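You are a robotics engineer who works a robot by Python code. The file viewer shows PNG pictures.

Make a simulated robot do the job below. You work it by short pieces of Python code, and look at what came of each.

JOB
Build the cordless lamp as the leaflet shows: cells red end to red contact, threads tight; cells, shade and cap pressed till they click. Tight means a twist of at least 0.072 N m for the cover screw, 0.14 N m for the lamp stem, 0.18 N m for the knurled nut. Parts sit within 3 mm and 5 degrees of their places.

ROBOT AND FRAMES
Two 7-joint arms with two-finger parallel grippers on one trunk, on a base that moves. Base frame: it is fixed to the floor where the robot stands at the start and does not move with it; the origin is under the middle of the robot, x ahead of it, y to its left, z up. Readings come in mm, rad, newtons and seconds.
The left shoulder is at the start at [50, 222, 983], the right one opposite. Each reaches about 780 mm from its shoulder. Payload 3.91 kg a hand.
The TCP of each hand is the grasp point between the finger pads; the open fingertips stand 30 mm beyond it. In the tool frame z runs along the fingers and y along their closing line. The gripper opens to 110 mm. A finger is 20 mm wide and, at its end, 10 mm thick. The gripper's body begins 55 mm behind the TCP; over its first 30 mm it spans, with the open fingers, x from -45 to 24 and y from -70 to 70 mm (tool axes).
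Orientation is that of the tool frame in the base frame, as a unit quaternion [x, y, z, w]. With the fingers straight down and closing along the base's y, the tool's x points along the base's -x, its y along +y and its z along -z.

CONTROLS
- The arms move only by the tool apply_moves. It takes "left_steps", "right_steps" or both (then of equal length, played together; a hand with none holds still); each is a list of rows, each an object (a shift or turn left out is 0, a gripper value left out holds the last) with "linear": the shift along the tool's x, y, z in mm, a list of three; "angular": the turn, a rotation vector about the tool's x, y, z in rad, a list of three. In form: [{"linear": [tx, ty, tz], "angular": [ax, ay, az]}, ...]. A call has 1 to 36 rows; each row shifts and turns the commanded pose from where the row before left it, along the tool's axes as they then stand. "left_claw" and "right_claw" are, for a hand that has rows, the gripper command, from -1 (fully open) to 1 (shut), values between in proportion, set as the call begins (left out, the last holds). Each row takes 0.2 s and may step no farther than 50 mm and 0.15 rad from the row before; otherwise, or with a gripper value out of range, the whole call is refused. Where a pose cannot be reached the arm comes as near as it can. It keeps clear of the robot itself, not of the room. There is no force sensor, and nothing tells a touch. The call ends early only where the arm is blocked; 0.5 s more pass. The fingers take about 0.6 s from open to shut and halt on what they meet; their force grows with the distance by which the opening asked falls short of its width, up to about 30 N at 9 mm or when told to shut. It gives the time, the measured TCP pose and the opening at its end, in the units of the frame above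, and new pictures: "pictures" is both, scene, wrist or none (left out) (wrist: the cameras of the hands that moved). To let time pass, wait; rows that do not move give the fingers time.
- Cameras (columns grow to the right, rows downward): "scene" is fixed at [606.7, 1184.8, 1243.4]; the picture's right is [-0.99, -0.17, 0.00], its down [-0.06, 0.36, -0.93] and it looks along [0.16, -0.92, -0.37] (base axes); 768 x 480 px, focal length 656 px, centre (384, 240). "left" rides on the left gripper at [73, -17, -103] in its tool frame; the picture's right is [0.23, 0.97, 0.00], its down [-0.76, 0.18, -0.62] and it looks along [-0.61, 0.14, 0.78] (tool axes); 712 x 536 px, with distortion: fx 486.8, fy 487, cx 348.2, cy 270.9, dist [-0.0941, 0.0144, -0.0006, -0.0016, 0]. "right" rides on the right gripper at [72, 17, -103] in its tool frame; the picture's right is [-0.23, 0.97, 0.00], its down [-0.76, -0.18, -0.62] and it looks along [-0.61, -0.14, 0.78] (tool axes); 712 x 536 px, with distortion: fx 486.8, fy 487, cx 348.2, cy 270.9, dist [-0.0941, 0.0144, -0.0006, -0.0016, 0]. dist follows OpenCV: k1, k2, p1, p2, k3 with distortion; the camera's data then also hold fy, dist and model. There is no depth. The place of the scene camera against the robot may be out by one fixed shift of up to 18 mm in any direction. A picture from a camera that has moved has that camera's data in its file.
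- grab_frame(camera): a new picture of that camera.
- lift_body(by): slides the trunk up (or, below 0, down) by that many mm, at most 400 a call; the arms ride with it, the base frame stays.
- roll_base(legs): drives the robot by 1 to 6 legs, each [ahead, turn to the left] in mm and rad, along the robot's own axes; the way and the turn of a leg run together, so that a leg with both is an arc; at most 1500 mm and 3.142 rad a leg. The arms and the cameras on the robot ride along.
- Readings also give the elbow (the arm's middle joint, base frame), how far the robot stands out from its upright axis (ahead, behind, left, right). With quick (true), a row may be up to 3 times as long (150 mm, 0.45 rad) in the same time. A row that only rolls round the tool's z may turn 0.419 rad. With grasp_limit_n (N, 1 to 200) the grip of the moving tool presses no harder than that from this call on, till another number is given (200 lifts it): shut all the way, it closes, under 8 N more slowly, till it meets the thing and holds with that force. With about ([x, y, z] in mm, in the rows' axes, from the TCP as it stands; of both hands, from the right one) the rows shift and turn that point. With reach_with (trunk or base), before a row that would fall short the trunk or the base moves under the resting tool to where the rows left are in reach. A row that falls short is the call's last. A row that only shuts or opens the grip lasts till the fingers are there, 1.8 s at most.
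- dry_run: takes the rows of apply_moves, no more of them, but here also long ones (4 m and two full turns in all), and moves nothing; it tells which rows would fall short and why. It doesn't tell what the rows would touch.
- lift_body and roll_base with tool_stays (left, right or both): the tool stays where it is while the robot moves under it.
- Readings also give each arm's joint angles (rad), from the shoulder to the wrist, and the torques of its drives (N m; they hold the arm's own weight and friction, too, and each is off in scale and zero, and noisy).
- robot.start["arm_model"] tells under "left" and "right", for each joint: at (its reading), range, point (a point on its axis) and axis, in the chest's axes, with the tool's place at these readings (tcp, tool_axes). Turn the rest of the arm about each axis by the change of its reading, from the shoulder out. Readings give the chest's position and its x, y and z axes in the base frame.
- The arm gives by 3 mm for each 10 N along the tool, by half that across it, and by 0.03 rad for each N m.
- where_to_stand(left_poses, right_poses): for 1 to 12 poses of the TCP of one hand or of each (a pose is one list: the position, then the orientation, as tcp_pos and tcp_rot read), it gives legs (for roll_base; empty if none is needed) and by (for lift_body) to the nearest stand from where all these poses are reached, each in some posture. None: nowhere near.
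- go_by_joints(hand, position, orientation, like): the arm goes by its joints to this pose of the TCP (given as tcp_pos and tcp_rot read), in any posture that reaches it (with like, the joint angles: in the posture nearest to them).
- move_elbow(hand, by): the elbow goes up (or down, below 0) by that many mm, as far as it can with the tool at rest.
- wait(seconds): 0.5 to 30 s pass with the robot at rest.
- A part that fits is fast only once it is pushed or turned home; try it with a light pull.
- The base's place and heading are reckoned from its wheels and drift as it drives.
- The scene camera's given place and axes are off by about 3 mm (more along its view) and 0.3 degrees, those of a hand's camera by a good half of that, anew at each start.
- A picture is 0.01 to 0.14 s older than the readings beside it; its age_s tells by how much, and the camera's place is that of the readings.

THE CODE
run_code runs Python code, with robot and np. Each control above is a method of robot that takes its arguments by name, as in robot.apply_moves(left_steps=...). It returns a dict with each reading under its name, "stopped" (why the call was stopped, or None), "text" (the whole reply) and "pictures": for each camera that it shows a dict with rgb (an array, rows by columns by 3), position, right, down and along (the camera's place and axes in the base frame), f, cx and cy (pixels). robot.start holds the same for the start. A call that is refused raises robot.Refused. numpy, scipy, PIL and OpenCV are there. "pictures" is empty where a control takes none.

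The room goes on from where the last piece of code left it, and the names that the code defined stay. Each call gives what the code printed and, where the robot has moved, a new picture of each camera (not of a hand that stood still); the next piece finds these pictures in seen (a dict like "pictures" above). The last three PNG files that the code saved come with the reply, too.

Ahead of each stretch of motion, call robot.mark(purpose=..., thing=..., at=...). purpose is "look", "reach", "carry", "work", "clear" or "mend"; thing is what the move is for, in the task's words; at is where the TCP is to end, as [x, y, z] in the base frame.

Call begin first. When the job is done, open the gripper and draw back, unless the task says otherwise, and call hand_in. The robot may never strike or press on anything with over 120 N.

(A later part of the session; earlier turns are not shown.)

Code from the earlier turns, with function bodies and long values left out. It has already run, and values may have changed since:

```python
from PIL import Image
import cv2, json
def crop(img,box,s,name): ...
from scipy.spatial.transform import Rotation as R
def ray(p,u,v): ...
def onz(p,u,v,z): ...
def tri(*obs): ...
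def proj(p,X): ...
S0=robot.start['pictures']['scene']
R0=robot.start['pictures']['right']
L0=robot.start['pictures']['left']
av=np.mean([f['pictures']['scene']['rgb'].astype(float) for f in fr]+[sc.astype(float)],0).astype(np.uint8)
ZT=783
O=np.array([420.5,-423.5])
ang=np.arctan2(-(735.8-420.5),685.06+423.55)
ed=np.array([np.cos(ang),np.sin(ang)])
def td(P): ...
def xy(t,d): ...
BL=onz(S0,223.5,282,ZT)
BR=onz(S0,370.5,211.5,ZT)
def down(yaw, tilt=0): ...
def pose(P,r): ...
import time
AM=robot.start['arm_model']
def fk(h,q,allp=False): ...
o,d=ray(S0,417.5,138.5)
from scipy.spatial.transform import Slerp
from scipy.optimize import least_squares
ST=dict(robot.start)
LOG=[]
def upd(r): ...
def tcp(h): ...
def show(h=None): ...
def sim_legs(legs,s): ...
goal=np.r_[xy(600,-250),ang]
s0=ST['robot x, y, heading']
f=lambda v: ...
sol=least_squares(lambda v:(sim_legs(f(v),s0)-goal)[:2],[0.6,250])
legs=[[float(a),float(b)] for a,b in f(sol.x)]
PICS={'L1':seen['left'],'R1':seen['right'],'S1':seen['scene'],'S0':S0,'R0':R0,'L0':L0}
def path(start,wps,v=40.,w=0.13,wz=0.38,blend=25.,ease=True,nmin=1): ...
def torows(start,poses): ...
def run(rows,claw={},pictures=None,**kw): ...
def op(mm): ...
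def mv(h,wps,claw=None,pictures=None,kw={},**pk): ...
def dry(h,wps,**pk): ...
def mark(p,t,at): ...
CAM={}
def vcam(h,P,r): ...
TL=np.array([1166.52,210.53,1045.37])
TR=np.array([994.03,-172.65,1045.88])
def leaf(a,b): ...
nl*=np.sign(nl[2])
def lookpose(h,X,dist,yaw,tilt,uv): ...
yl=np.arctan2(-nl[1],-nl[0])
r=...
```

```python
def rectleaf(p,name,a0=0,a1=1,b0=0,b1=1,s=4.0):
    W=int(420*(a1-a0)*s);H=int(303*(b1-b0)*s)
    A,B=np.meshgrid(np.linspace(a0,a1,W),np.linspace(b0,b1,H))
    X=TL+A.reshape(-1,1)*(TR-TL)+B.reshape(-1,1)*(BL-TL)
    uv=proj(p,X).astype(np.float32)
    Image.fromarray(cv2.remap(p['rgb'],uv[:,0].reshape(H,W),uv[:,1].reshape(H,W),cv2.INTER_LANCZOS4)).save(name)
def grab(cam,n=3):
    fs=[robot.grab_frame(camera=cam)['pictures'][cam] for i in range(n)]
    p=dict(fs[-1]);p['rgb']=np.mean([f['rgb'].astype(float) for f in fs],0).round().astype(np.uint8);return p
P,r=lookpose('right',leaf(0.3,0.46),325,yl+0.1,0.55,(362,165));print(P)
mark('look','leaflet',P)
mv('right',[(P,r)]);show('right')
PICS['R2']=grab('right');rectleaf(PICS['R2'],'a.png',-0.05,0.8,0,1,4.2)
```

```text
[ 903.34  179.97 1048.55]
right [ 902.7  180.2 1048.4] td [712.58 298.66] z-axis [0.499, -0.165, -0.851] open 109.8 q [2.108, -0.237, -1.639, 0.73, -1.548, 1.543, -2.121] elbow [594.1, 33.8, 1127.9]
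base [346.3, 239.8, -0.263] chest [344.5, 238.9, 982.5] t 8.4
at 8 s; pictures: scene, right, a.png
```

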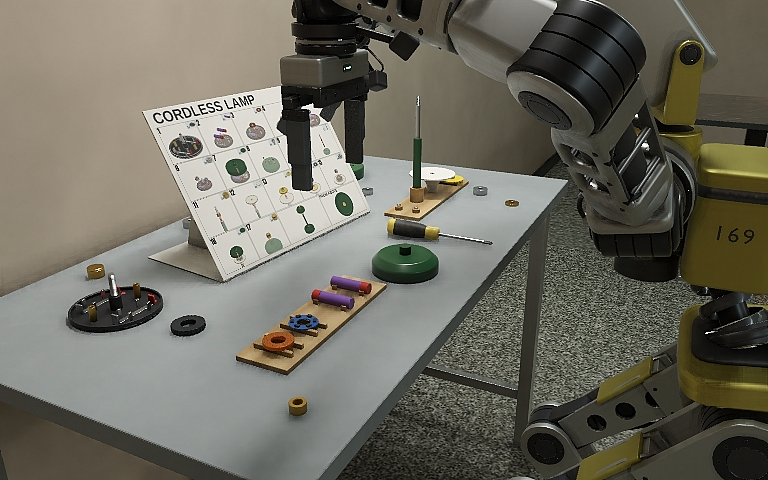

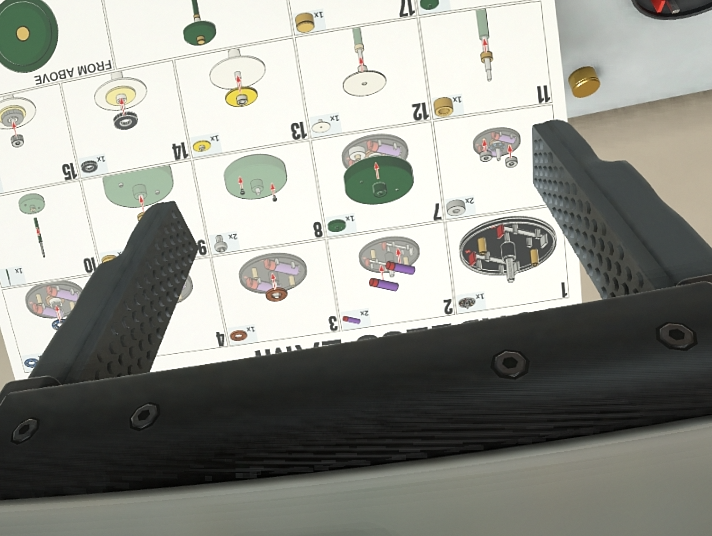

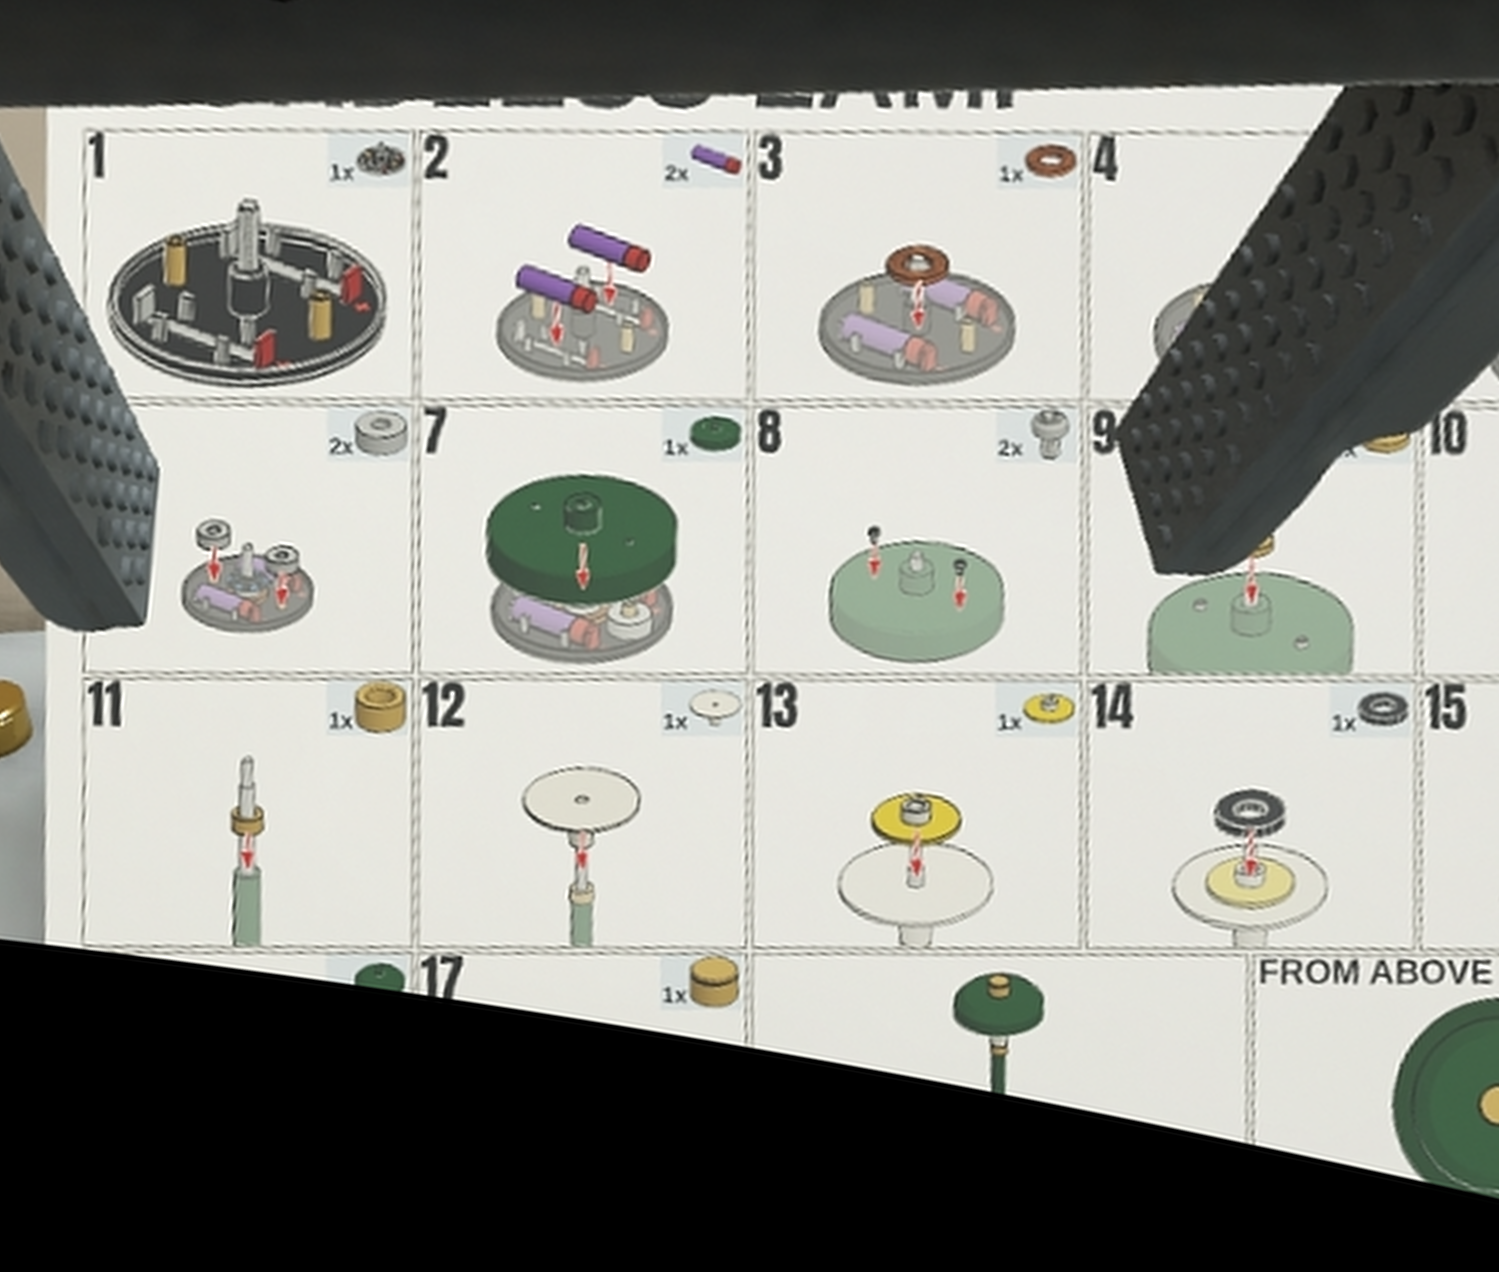

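```python
P,r=lookpose('right',leaf(0.86,0.46),325,yl+0.1,0.55,(362,165));print(P,td(P))
mark('look','leaflet',P)
mv('right',[(P,r)]);show('right')
PICS['R3']=grab('right');rectleaf(PICS['R3'],'a.png',0.35,1.2,0,1,4.2)
rectleaf(PICS['R1'],'b.png',0,1.05,0.5,1.05,3.6)
```

```text
[ 806.75  -34.61 1048.84] [479.72 265.13]
right [ 806.8  -34.  1046.8] td [480.32 265.01] z-axis [0.495, -0.167, -0.853] open 109.8 q [2.133, 0.583, -1.587, 1.578, -1.576, 1.592, -2.093] elbow [509.3, -188.0, 1120.7]
base [346.3, 239.8, -0.263] chest [344.5, 238.9, 982.0] t 10.4
at 10 s; pictures: scene, right, a.png, b.png
```

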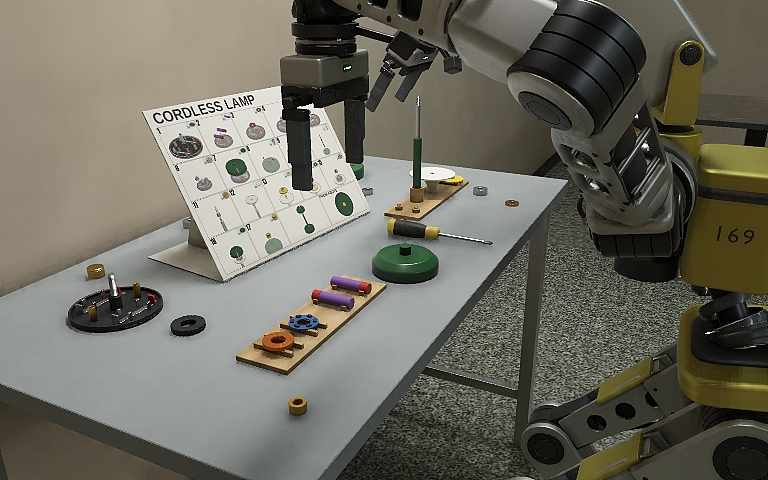

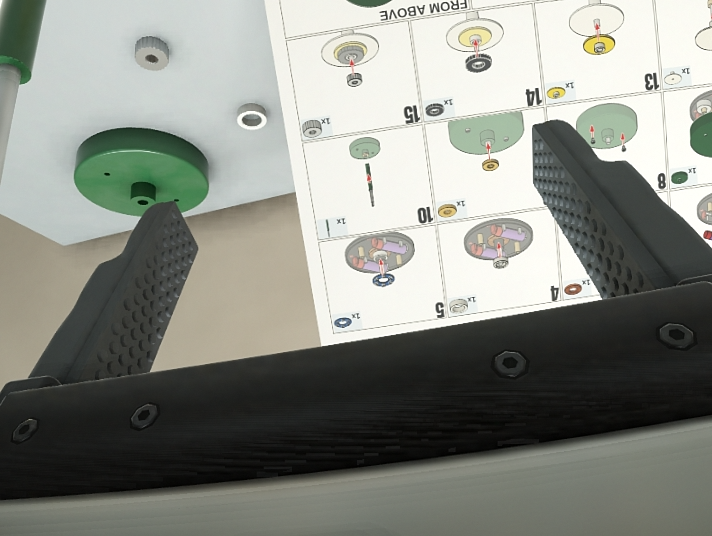

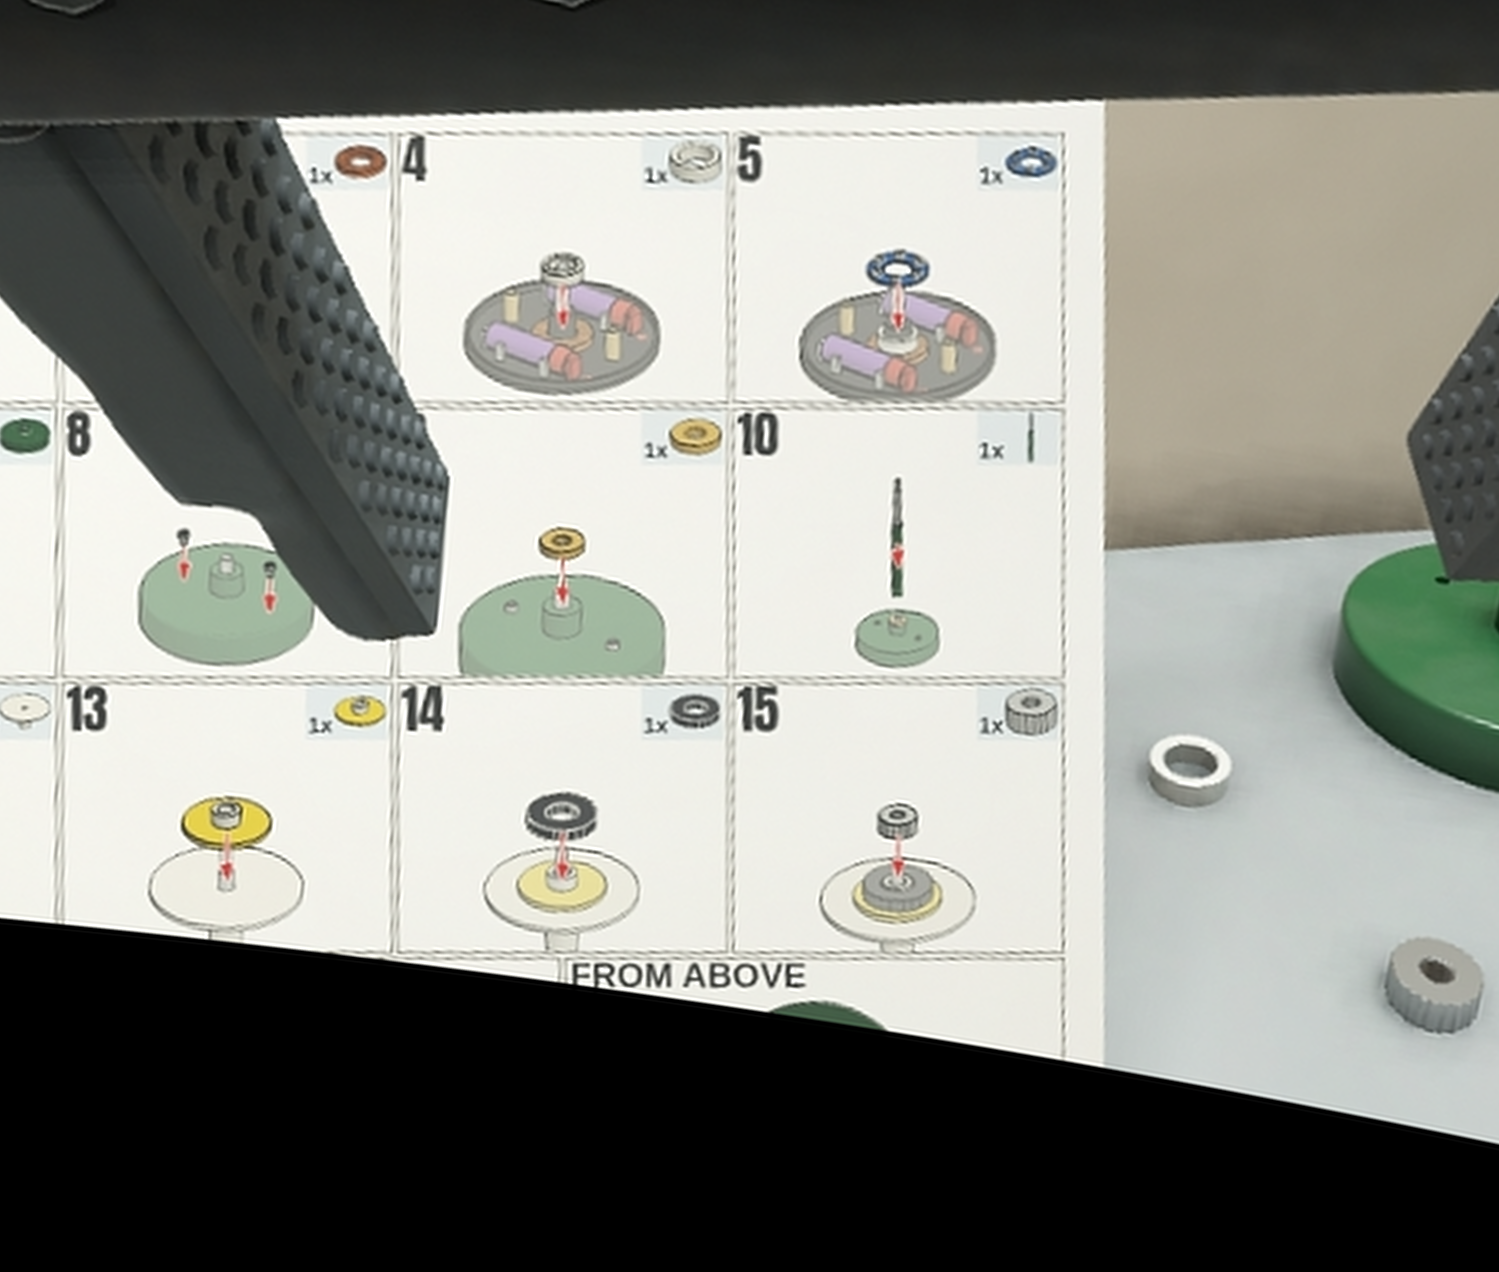

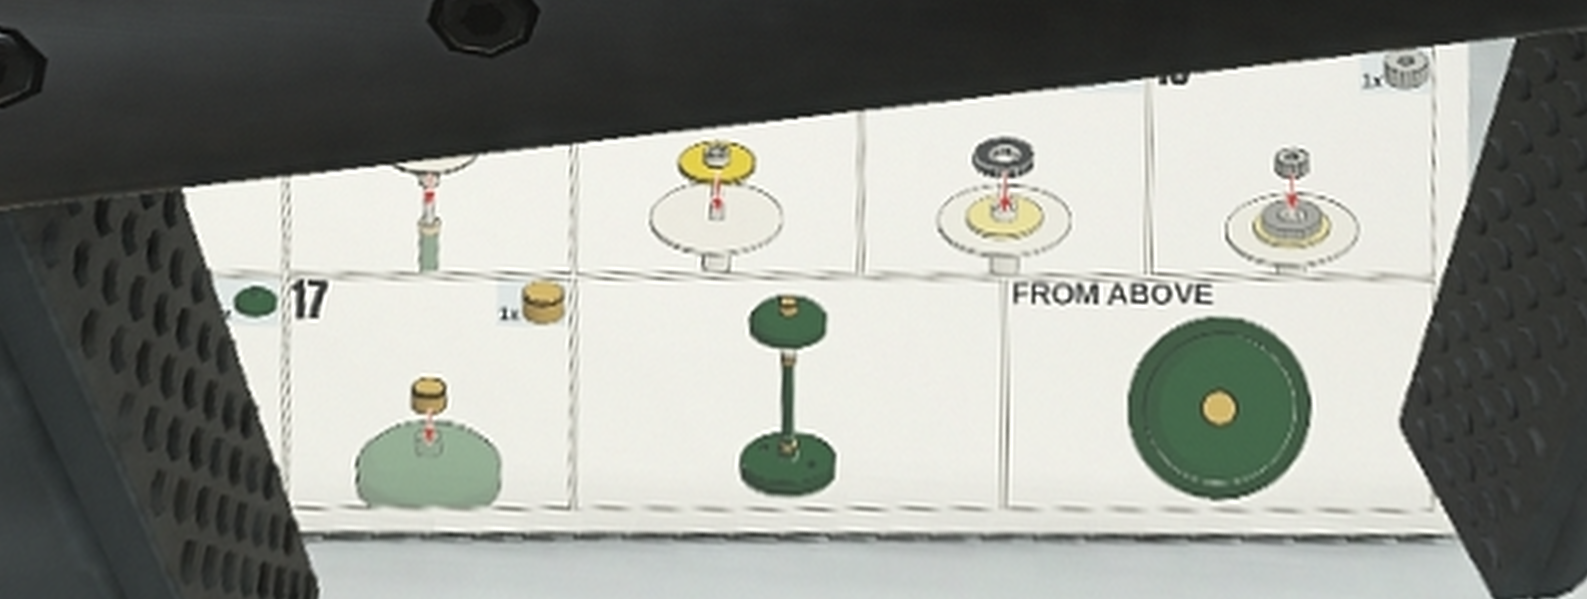

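```python
L1,R1,R2,R3,S1=[PICS[k] for k in ('L1','R1','R2','R3','S1')]
for uv in ((580,258),(640,272),(711,291)): print('wall foot',td(onz(L1,*uv,0)))
for uv in ((64,246),(180,219),(294,192),(0,214)): print('table edge R3',td(onz(R3,*uv,ZT)))
for uv in ((570,118),(711,87)): print('table edge R2',td(onz(R2,*uv,ZT)))
for uv in ((644,0),(538,203),(443,359)): print('table edge L1',td(onz(L1,*uv,ZT)))
print('spacer',td(onz(R3,252,120,ZT+10)),'nut',td(onz(R3,151,59,ZT+14)),'cover',td(onz(R3,142,201,ZT+50)),'cap',td(onz(R2,585,85,ZT+14)))
print('ring',tri((S0,188,323),(L1,285,274)),'sleeve',tri((S0,297.7,401.5),(L1,467,58)),'orange',tri((S0,278,339.7),(L1,319,140)))
print('screw',tri((S0,416,207.5),(R1,103,134)),'nut',tri((S0,367.7,188.3),(R3,151,59)),'cap',tri((S0,95.7,267.5),(R2,585.5,85)))
bx=np.array(ST['robot x, y, heading']);Rb=R.from_euler('z',bx[2]);Cb=np.r_[bx[:2],0]
for n,uv,yy in (('chest bottom front',(683,283),110),('chest top front',(700,148),110),('hip front',(677,365),100),('hip top',(688,306),90),('hip bottom',(700,420),100),('shoulder bottom',(645,281),200),('knee',(521,432),40),('link top',(676,345),-40)):
    o,d=ray(S1,*uv);o=Rb.inv().apply(o-Cb);d=Rb.inv().apply(d);print(n,o+d*(yy-o[1])/d[1])
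for D in (560,620,680,720,760,800,900):
  for z in (810,1000):
    r=robot.where_to_stand(left_poses=[pose(np.r_[xy(700,D),z],down(ang))])
    if r.get('legs') is None: print(D,z,r['text']);continue
    s=sim_legs(r['legs'],bx);print(D,z,td(s),np.degrees(s[2]-ang).round(),r['by'])
crop(S1['rgb'],(500,0,768,480),3,'a.png');crop(av,(130,190,260,290),9,'b.png')
```

```text
wall foot [1881.56  713.  ]
wall foot [2107.23  712.94]
wall foot [2410.58  721.07]
table edge R3 [ -5.33 655.82]
table edge R3 [179.5  661.04]
table edge R3 [340.2  662.33]
table edge R3 [ -3.93 547.92]
table edge R2 [911.37 680.08]
table edge R2 [1069.34  678.83]
table edge L1 [1196.85   32.26]
table edge L1 [1198.91  211.22]
table edge L1 [1191.09  434.61]
spacer [354.9  502.56] nut [315.8  398.47] cover [218.11 528.4 ] cap [909.44 605.75]
ring (array([1014.95,  432.34,  796.83]), [2.29, 2.29]) sleeve (array([812.64, 586.38, 798.38]), [4.83, 4.83]) orange (array([870.62, 475.27, 809.09]), [3.8, 3.8])
screw (array([760.82, -92.02, 804.11]), [4.13, 4.13]) nut (array([ 886.28, -226.12,  799.06]), [2.2, 2.2]) cap (array([1245.72,  285.35,  799.53]), [1.5, 1.5])
chest bottom front [-25.32 110.   872.82]
chest top front [ -16.43  110.   1052.36]
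hip front [-37.21 100.   744.95]
hip top [-37.26  90.   832.15]
hip bottom [-79.25 100.   665.89]
shoulder bottom [ 19.14 200.   905.59]
knee [178.72  40.   518.19]
link top [-37.16 -40.   700.99]
560 810 [ 619.81 -102.84] -59.0 -100.0
560 1000 [ 693.74 -178.83] -89.0 200.0
620 810 [ 619.81 -102.84] -59.0 -100.0
620 1000 legs: None
by: None
680 810 legs: None
by: None
680 1000 legs: None
by: None
720 810 legs: None
by: None
720 1000 legs: None
by: None
760 810 legs: None
by: None
760 1000 legs: None
by: None
800 810 legs: None
by: None
800 1000 legs: None
by: None
900 810 legs: None
by: None
900 1000 legs: None
by: None
at 10 s; pictures: scene, a.png, b.png
```

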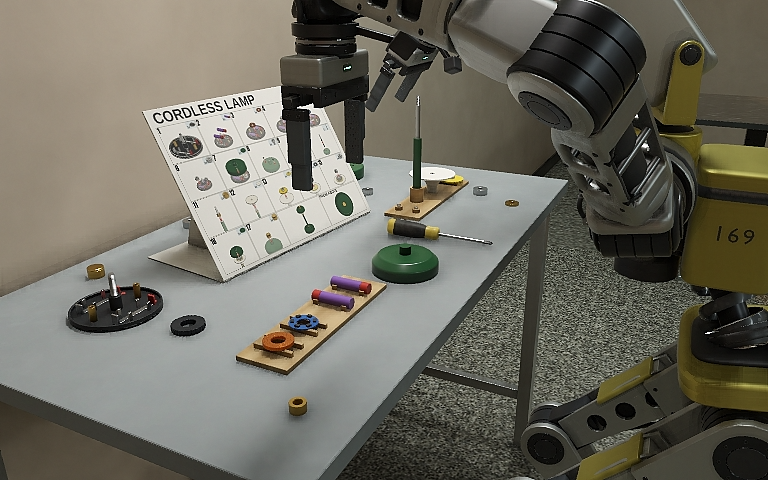

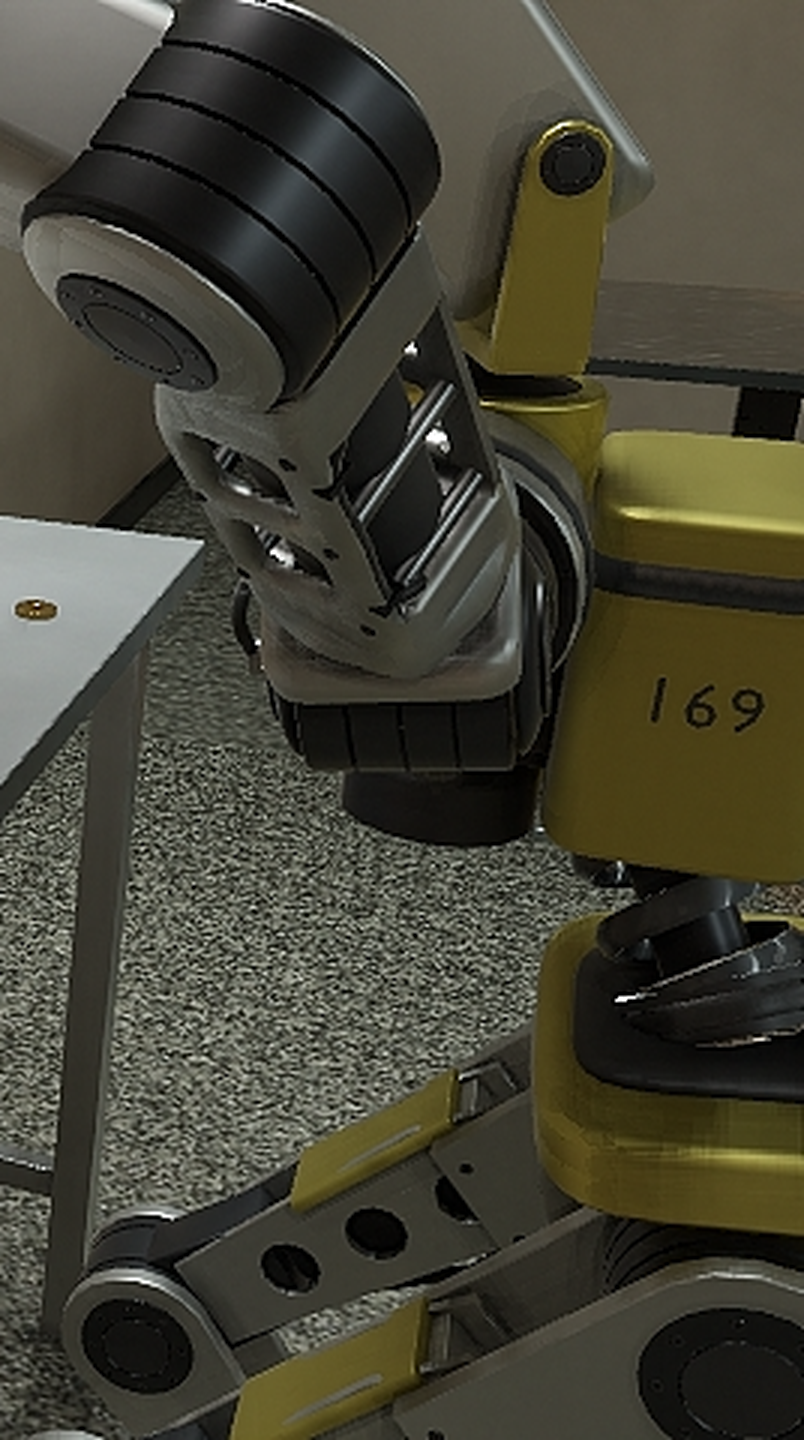

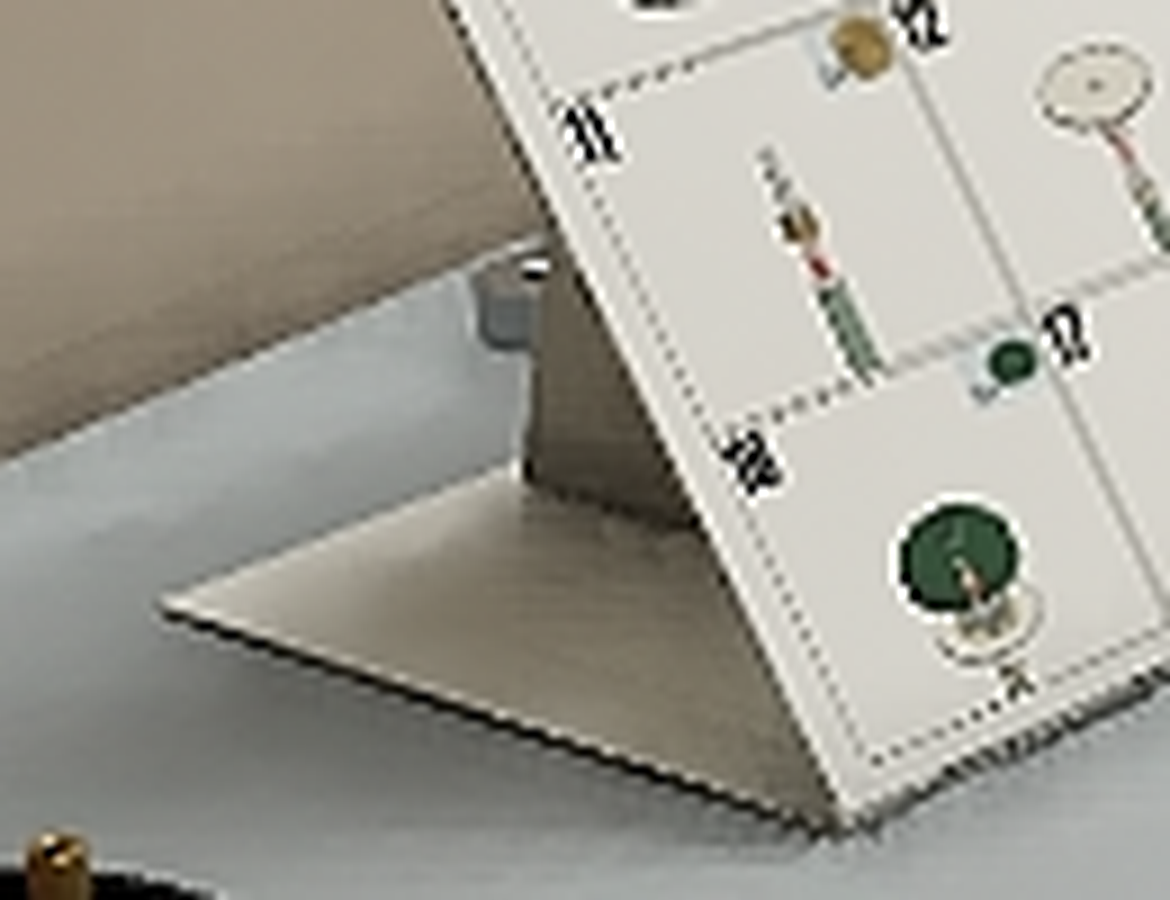

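```python
LIM={h:np.array(AM[h]['range']) for h in AM}
def ik_all(h,P,Rm,psi):
    """analytic-ish IK in chest frame: returns joint sets for swivel psi (0 = elbow up, + = outward)"""
    sg=1 if h=='left' else -1
    Sh=np.array([50,222.25*sg,0]);W=P-190*Rm[:,2];v=W-Sh;D=np.linalg.norm(v)
    l1=np.hypot(297.6,20);l2=np.hypot(288,20)
    if D>l1+l2-0.3 or D<224: return []
    u=v/D;a=(l1*l1-l2*l2+D*D)/(2*D);hh=np.sqrt(l1*l1-a*a)
    up=np.array([0,0,1.])-u*u[2];up/=np.linalg.norm(up);side=np.cross(up,u)*sg
    E=Sh+a*u+hh*(np.cos(psi)*up+np.sin(psi)*side)
    e1=(E-Sh)/l1;e2=(W-E)/l2;ax=np.cross(e1,e2);ax/=np.linalg.norm(ax)   # joint 4 axis (-y at zero)
    # upper arm frame: at zero -z along the arm, elbow offset +x
    al=np.arctan2(20,297.6);mz=R.from_rotvec(-ax*al).apply(e1)
    Ru=np.c_[np.cross(-ax,-mz),-ax,-mz]
    q4=np.arccos(np.clip(e1@e2,-1,1))+al+np.arctan2(20,288)
    out=[]
    A=R.from_matrix(Ru).as_euler('YXZ')
    for a1,a2,a3 in (A,(A[0]+np.pi,np.pi-A[1],A[2]+np.pi)):
        q123=np.array([-a1,a2*sg,a3*sg])
        Rf=Ru@R.from_rotvec([0,-q4,0]).as_matrix()
        Rw=Rf.T@Rm@np.diag([-1,1,-1.])
        B=R.from_matrix(Rw).as_euler('ZYZ')
        for b1,b2,b3 in (B,(B[0]+np.pi,-B[1],B[2]+np.pi)):
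            q=np.r_[q123,q4,b1*sg,-b2,b3*sg];q=(q+np.pi)%(2*np.pi)-np.pi
            if np.all(q>=LIM[h][:,0]) and np.all(q<=LIM[h][:,1]): out.append(q)
    return out
def swivel(h,q):
    sg=1 if h=='left' else -1
    T,Ro,P,A=fk(h,q,True);u=P[5]-P[1];u/=np.linalg.norm(u);up=np.array([0,0,1.])-u*u[2];up/=np.linalg.norm(up);side=np.cross(up,u)*sg
    e=P[3]-P[1];return np.arctan2(e@side,e@up)
for h in ('left','right'):
    q=ST[h+'_joint angles'];T,Ro=fk(h,q);print(q,swivel(h,q),ik_all(h,T,Ro,swivel(h,q)))
W2=onz(S0,189.5,219.9,ZT+15);FIN=onz(S0,188,244,ZT+2);print(W2,td(W2),FIN,td(FIN))
FT=leaf(0.5,0.3);FB=leaf(0.5,1.0)
def d_rect(X):
    u=(TR-TL);lu=np.linalg.norm(u);u=u/lu;v=(BL-TL);lv=np.linalg.norm(v);v=v/lv;Y=X-TL
    return np.linalg.norm(Y-np.clip(Y@u,0,lu)[:,None]*u-np.clip(Y@v,0,lv)[:,None]*v,axis=1)
finpts=np.array([FIN+(leaf(.5,0)-FIN)*s for s in np.linspace(0,1,20)])
def handpts(opening=50):
    pts=[]
    for z in (30,0,-30):
        for x in(-10,10):
            for y in(-1,1): pts.append([x,y*(opening/2+12),z,0])
    for z in (-55,-85,-110):
        for x in(-45,24):
            for y in(-70,0,70): pts.append([x,y,z,0])
    pts+= [[75,0,-108,28],[0,0,-135,42],[0,0,-160,42],[0,0,-190,48]]
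    return np.array(pts,float)
HP=handpts()
def clear(h,q,C,hd,zc):
    T,Ro,P,A=fk(h,q,True);Rz=R.from_euler('z',hd).as_matrix()
    X=[HP[:,:3]@Ro.T+T];rad=[HP[:,3]]
    X.append(np.linspace(P[3],P[5],10));rad.append(np.linspace(55,42,10))
    X.append(np.linspace(P[1],P[3],6));rad.append(np.full(6,60))
    X=np.vstack(X)@Rz.T+np.r_[C,zc];rad=np.concatenate(rad)
    dl=(d_rect(X)-rad).min();dw=(697-(X[:,:2]-O)@ed-rad).min();df=(np.linalg.norm(X[:,None]-finpts[None],axis=2).min(1)-rad).min()
    dz=(X[12:,2]-ZT-rad[12:]).min()
    return dl,dw,df,dz
def search(t,d,th,lift,n=1500,rng=np.random.default_rng(0)):
    C=xy(t,d);hd=ang+th;Rz=R.from_euler('z',hd);best=(-99,)
    def ev(yaw,tl,psi,flip):
        r=down(ang+yaw,tl)*R.from_euler('z',np.pi*flip);P=np.r_[W2[:2],ZT+2+10*np.sin(tl)+3]-r.apply([0,0,24])
        qs=ik_all('left',Rz.inv().apply(P-np.r_[C,982+lift]),(Rz.inv()*r).as_matrix(),psi)
        if not qs: return (-99,)
        q=qs[0];c=clear('left',q,C,hd,982+lift);return (min(min(c),(q[3]-0.3)*150),yaw,tl,psi,flip,np.round(c),q)
    for i in range(n):
        if i<n//2 or best[0]==-99: x=(rng.uniform(-2.2,0.3),rng.uniform(0,1.2),rng.uniform(-.3,2),1)
        else: x=(best[1]+rng.normal()*.08,float(np.clip(best[2]+rng.normal()*.08,0,1.2)),best[3]+rng.normal()*.15,1)
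        e=ev(*x)
        if e[0]>best[0]:best=e
    return best
import warnings;warnings.filterwarnings('ignore')
t0=time.time()
for t,d,th in ((640,-90,-0.8),(720,-90,-0.8),(720,-100,-1.05),(800,-90,-0.5),(800,-90,-0.8),(800,-100,-1.05),(850,-90,-0.6)):
    for lift in (0,120,240):
        b=search(t,d,th,lift,500);print(t,d,th,lift,np.round(b[:5],2),b[5:] if len(b)>1 else '')
print(time.time()-t0)
```

```text
[-0.182, 2.253, 0.543, 1.566, 2.264, -1.815, 0.339] 1.2379049687999055 [array([-0.18,  2.25,  0.54,  1.57,  2.26, -1.82,  0.34]), array([-0.18,  2.25,  0.54,  1.57, -0.88,  1.82, -2.8 ])]
[2.133, 0.583, -1.587, 1.578, -1.576, 1.592, -2.093] 1.4410295716509427 [array([ 2.13,  0.58, -1.59,  1.58,  1.57, -1.59,  1.05]), array([ 2.13,  0.58, -1.59,  1.58, -1.58,  1.59, -2.09]), array([-1.01,  2.56,  1.55,  1.58,  1.57, -1.59,  1.05]), array([-1.01,  2.56,  1.55,  1.58, -1.58,  1.59, -2.09])]
[1193.36   41.36  798.  ] [658.55 616.21] [1155.59  131.74  785.  ] [735.15 555.16]
640 -90 -0.8 0 [12.49 -1.3   1.06  1.56  1.  ] (array([12., 29., 13., 13.]), array([-0.61,  1.42,  0.49,  1.39,  2.46, -0.8 ,  1.89]))
640 -90 -0.8 120 [ 8.94 -1.45  1.1   1.45  1.  ] (array([ 9., 18.,  9., 10.]), array([ 0.33,  1.25, -0.63,  0.95,  2.73, -1.  ,  1.37]))
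640 -90 -0.8 240 [-11.69  -1.18   1.2    1.41   1.  ] (array([-12.,  40.,  20.,   1.]), array([ 0.27,  0.98, -0.72,  0.7 , -0.03,  0.84, -2.15]))
720 -90 -0.8 0 [15.3  -1.24  1.03  1.59  1.  ] (array([16., 33., 15., 15.]), array([ 0.34,  1.43, -0.44,  1.49,  2.17, -0.61,  2.26]))
720 -90 -0.8 120 [12.   -1.54  1.04  1.26  1.  ] (array([21., 12., 12., 15.]), array([ 0.99,  1.18, -1.46,  0.91, -0.23,  0.92, -1.78]))
720 -90 -0.8 240 [ 1.93 -1.24  1.16  1.5   1.  ] (array([ 2., 35., 16.,  4.]), array([ 0.47,  0.91, -0.88,  0.71, -0.13,  0.73, -2.06]))
720 -100 -1.05 0 [12.61 -1.54  1.06  0.97  1.  ] (array([20., 13., 13., 13.]), array([ 0.45,  1.78, -1.06,  1.22,  0.11,  0.95, -1.82]))
720 -100 -1.05 120 [12.22 -1.53  1.07  1.85  1.  ] (array([14., 13., 13., 12.]), array([-0.24,  1.09,  0.32,  0.99,  2.26, -1.11,  1.57]))
720 -100 -1.05 240 [-1.62 -1.21  1.2   1.44  1.  ] (array([-2., 39., 19.,  1.]), array([-0.14,  1.  , -0.24,  0.82, -0.04,  0.75, -2.15]))
800 -90 -0.5 0 [15.7  -1.22  1.02  1.53  1.  ] (array([16., 34., 16., 17.]), array([ 1.43,  0.76, -1.58,  1.11,  2.17, -0.54,  2.37]))
800 -90 -0.5 120 [13.42 -1.28  1.06  2.    1.  ] (array([13., 30., 14., 13.]), array([ 0.98,  0.55, -0.97,  0.78,  2.01, -0.69,  1.93]))
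800 -90 -0.5 240 [-28.99  -0.94   0.61   1.75   1.  ] (array([-29.,  39.,   9.,  50.]), array([ 1.1 ,  0.19, -1.35,  0.23,  1.73, -0.62,  2.49]))
800 -90 -0.8 0 [16.57 -1.2   1.02  1.38  1.  ] (array([17., 35., 17., 17.]), array([ 1.6 ,  1.3 , -1.85,  1.47,  2.18, -0.37,  2.47]))
800 -90 -0.8 120 [14.99 -1.23  1.03  1.85  1.  ] (array([15., 33., 16., 16.]), array([ 0.5 ,  1.01, -0.59,  1.25,  1.86, -0.54,  2.25]))
800 -90 -0.8 240 [ 9.46 -1.29  1.1   1.63  1.  ] (array([ 9., 30., 13.,  9.]), array([ 0.67,  0.77, -1.  ,  0.62,  2.82, -0.66,  1.24]))
800 -100 -1.05 0 [16.5  -1.21  1.    1.82  1.  ] (array([16., 34., 17., 18.]), array([-0.52,  1.24,  0.61,  1.57,  1.74, -0.71,  2.59]))
800 -100 -1.05 120 [12.28 -1.54  1.04  1.88  1.  ] (array([33., 12., 12., 14.]), array([ 0.07,  1.09,  0.01,  1.01,  2.18, -0.99,  1.7 ]))
800 -100 -1.05 240 [ 9.54 -1.29  1.1   1.64  1.  ] (array([10., 30., 13., 10.]), array([ 0.13,  0.96, -0.38,  0.81,  2.73, -0.65,  1.27]))
850 -90 -0.6 0 [17.33 -1.2   1.    1.77  1.  ] (array([18., 35., 17., 18.]), array([ 1.25,  0.79, -1.24,  1.16,  1.71, -0.62,  2.68]))
850 -90 -0.6 120 [14.96 -1.25  1.04  1.67  1.  ] (array([16., 32., 15., 15.]), array([ 1.09,  0.66, -1.33,  0.88,  2.26, -0.47,  2.03]))
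850 -90 -0.6 240 [-15.6   -1.04   1.17   1.67   1.  ] (array([-16.,  44.,  15.,   3.]), array([ 0.89,  0.34, -1.33,  0.34,  0.14,  0.44, -2.15]))
22.15582299232483
at 10 s; pictures: none, as the robot has not moved
```

```python
af=(FIN-BL)@(BR-BL)/np.linalg.norm(BR-BL)**2;print(af, proj(S0,[FIN+(leaf(af,0)-FIN)*s for s in (0,0.1,0.2,0.3)]))
def finp(a):
    F=FIN+(a-af)*(BR-BL);return [F+(leaf(a,b)-F)*s for s in np.linspace(0,1,16) for b in (0,0.3,0.6,1)]
finpts=np.array(finp(af)+finp(1-af))
def handpts(opening=46):
    pts=[]
    for z in (30,0,-30):
        for x in(-10,10):
            for y in(-1,1): pts.append([x,y*(opening/2+12),z,0])
    for z in (-55,-70,-85,-100):
        for x in(-45,-20,0,24):
            for y in(-70,-35,0,35,70): pts.append([x,y,z,0])
    pts+= [[78,-10,-108,25],[0,0,-135,40],[0,0,-160,40],[0,0,-190,45]]
    return np.array(pts,float)
HP=handpts()
def clear(h,q,C,hd,zc):
    T,Ro,P,A=fk(h,q,True);Rz=R.from_euler('z',hd).as_matrix()
    X=[HP[:,:3]@Ro.T+T];rad=[HP[:,3]]
    X.append(np.linspace(P[3],P[5],14));rad.append(np.linspace(52,40,14))
    X.append(np.linspace(P[1],P[3],6));rad.append(np.full(6,55))
    X=np.vstack(X)@Rz.T+np.r_[C,zc];rad=np.concatenate(rad)
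    dl=(d_rect(X)-rad).min();dw=(695-(X[:,:2]-O)@ed-rad).min();df=(np.linalg.norm(X[:,None]-finpts[None],axis=2).min(1)-rad).min()
    dz=(X[12:,2]-ZT-rad[12:]).min()
    return dl,dw,df,dz
def search(t,d,th,lift,n=1500,rng=np.random.default_rng(0),tmax=1.2):
    C=xy(t,d);hd=ang+th;Rz=R.from_euler('z',hd);best=(-99,)
    def ev(yaw,tl,psi):
        r=down(ang+yaw,tl);P=np.r_[W2[:2],ZT+3+10*abs(np.sin(tl))+3]-r.apply([0,0,25])
        qs=ik_all('left',Rz.inv().apply(P-np.r_[C,982+lift]),(Rz.inv()*r).as_matrix(),psi)
        if not qs: return (-99,)
        q=qs[0];c=clear('left',q,C,hd,982+lift);return (min(min(c),(q[3]-0.25)*150),yaw,tl,psi,np.round(c),q)
    for i in range(n):
        if i<n//2 or best[0]==-99: x=(rng.uniform(-np.pi,np.pi),rng.uniform(-tmax,tmax),rng.uniform(-.6,2))
        else: x=(best[1]+rng.normal()*.1,float(np.clip(best[2]+rng.normal()*.08,-tmax,tmax)),best[3]+rng.normal()*.15)
        e=ev(*x)
        if e[0]>best[0]:best=e
    return best
t0=time.time()
for t,d,th in ((640,-80,-0.8),(640,-100,-1.1),(720,-100,-1.1),(800,-80,-0.8),(800,-100,-1.1),(850,-100,-1.1),(1400,330,-2.3),(1300,-200,-1.6)):
    for lift in (0,130,250):
        b=search(t,d,th,lift,900);print(t,d,th,lift,np.round(b[:4],2),b[4:] if len(b)>1 else '')
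print(time.time()-t0)
```

```text
0.18177024991539179 [[187.97 244.06]
 [187.23 231.23]
 [186.47 218.16]
 [185.7  204.85]]
640 -80 -0.8 0 [ 7.89  1.71 -1.11  1.52] (array([27., 18.,  8., 10.]), array([-0.43,  1.44,  0.28,  1.29,  2.63, -0.94,  1.69]))
640 -80 -0.8 130 [ 7.94  1.71 -1.12  1.32] (array([13., 18.,  8.,  9.]), array([ 0.3 ,  1.3 , -0.73,  1.02, -0.23,  0.92, -1.87]))
640 -80 -0.8 250 [-12.7   -1.24   1.06   1.45] (array([-12.,  28.,   4., -13.]), array([ 0.23,  1.02, -0.64,  0.8 ,  2.83, -0.76, -1.95]))
640 -100 -1.1 0 [-0.66 -1.46  0.97  1.58] (array([-0., 14.,  5., -1.]), array([ 1.84,  2.01, -1.88,  1.24,  2.44, -1.14, -1.39]))
640 -100 -1.1 130 [-6.17  2.08  0.19 -0.02] (array([-6., -5., 63., 82.]), array([-1.1 ,  2.25, -0.39,  1.01, -0.16,  0.97, -0.82]))
640 -100 -1.1 250 [-6.03  2.11  0.17  0.4 ] (array([-6., -6., 47., 82.]), array([ 1.32,  1.08, -2.55,  0.65,  2.51, -0.99,  2.49]))
720 -100 -1.1 0 [ 7.9   1.65 -0.89  1.37] (array([13., 12.,  8., 29.]), array([ 1.43,  1.83, -1.65,  1.31,  2.53, -0.95,  1.84]))
720 -100 -1.1 130 [ 7.77  1.71 -1.1   2.04] (array([12., 18.,  8., 11.]), array([-0.37,  0.92,  0.62,  1.09,  2.08, -1.08,  1.67]))
720 -100 -1.1 250 [-12.34  -0.09   0.     0.49] (array([-12.,  28.,   9.,  86.]), array([ 1.41,  1.04, -2.56,  0.78,  2.5 , -0.81,  0.4 ]))
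800 -80 -0.8 0 [ 8.78  1.76 -0.72  1.64] (array([10., 16.,  9., 43.]), array([ 1.36,  1.18, -1.36,  1.29,  1.87, -0.95,  2.54]))
800 -80 -0.8 130 [ 7.99  1.71 -1.11  0.96] (array([36., 18.,  8., 10.]), array([ 1.35,  1.06, -2.1 ,  1.05, -2.71, -0.64,  1.04]))
800 -80 -0.8 250 [ 7.52  1.79 -1.07  1.42] (array([11., 23.,  8., 14.]), array([ 0.75,  0.78, -1.26,  0.59, -0.11,  0.69, -1.98]))
800 -100 -1.1 0 [ 7.75  1.82 -1.05  1.4 ] (array([31., 25.,  8., 15.]), array([ 1.62,  1.78, -1.86,  1.5 ,  2.52, -0.54,  2.  ]))
800 -100 -1.1 130 [ 7.86 -1.5   0.85  1.41] (array([13., 11.,  8., 18.]), array([-0.07,  1.37, -0.24,  1.14,  2.41, -0.76, -1.34]))
800 -100 -1.1 250 [ 7.51  1.8  -1.08  1.4 ] (array([ 8., 24.,  8., 13.]), array([ 0.16,  1.03, -0.58,  0.72, -0.15,  0.74, -2.02]))
850 -100 -1.1 0 [ 8.61  1.75 -0.72  1.69] (array([12., 16.,  9., 43.]), array([ 0.32,  1.45, -0.25,  1.34,  1.82, -0.99,  2.54]))
850 -100 -1.1 130 [ 8.46  1.64 -0.88  1.02] (array([17., 12.,  8., 30.]), array([ 1.34,  1.37, -1.99,  1.09, -0.12,  0.62, -1.63]))
850 -100 -1.1 250 [ 7.67  1.71 -1.1   1.21] (array([10., 18.,  8., 11.]), array([ 0.54,  0.94, -1.13,  0.44,  0.1 ,  0.88, -2.09]))
1400 330 -2.3 0 [29.97  0.03 -0.01  1.66] (array([30., 30., 30., 86.]), array([ 1.62,  1.24, -1.52,  0.49,  1.51, -1.63,  1.57]))
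1400 330 -2.3 130 [16.56  2.17 -0.2   1.13] (array([17., 17., 20., 77.]), array([ 1.52,  1.36, -2.  ,  0.87,  1.72, -1.06, -2.29]))
1400 330 -2.3 250 [13.17  1.88 -0.33  1.93] (array([15., 13., 14., 70.]), array([ 0.28,  1.01, -0.17,  0.75,  0.92, -0.99, -2.65]))
1300 -200 -1.6 0 [-99] 
1300 -200 -1.6 130 [-99] 
1300 -200 -1.6 250 [-99] 
51.113966941833496
at 10 s; pictures: none, as the robot has not moved
```

```python
def overlay(p,X,box,s,name,col=(255,0,0),lines=None):
    im=np.array(Image.fromarray(p['rgb']).crop(box).resize((int((box[2]-box[0])*s),int((box[3]-box[1])*s)),Image.LANCZOS))
    if X is not None and len(X):
        for u,v in proj(p,X): cv2.circle(im,(int((u+.5-box[0])*s),int((v+.5-box[1])*s)),2,col,-1)
    Image.fromarray(im).save(name)
S2=grab('scene');P,r=tcp('left')
X=[[x,y,z] for x in(-45,24) for y in(-70,70) for z in(-55,-85)]+[[x,y,30] for x in(-10,10) for y in(-65,-55,55,65)]+[[73,-17,-103],[0,0,-135],[0,0,-190]]
overlay(S2,P+r.apply(X),(240,0,480,210),6,'a.png')
P,r=np.array(robot.start['left_tcp_pos']),R.from_quat(robot.start['left_tcp_rot'])
overlay(S0,P+r.apply(X),(540,0,768,200),6,'b.png')
```

```text
at 10 s; pictures: a.png, b.png
```

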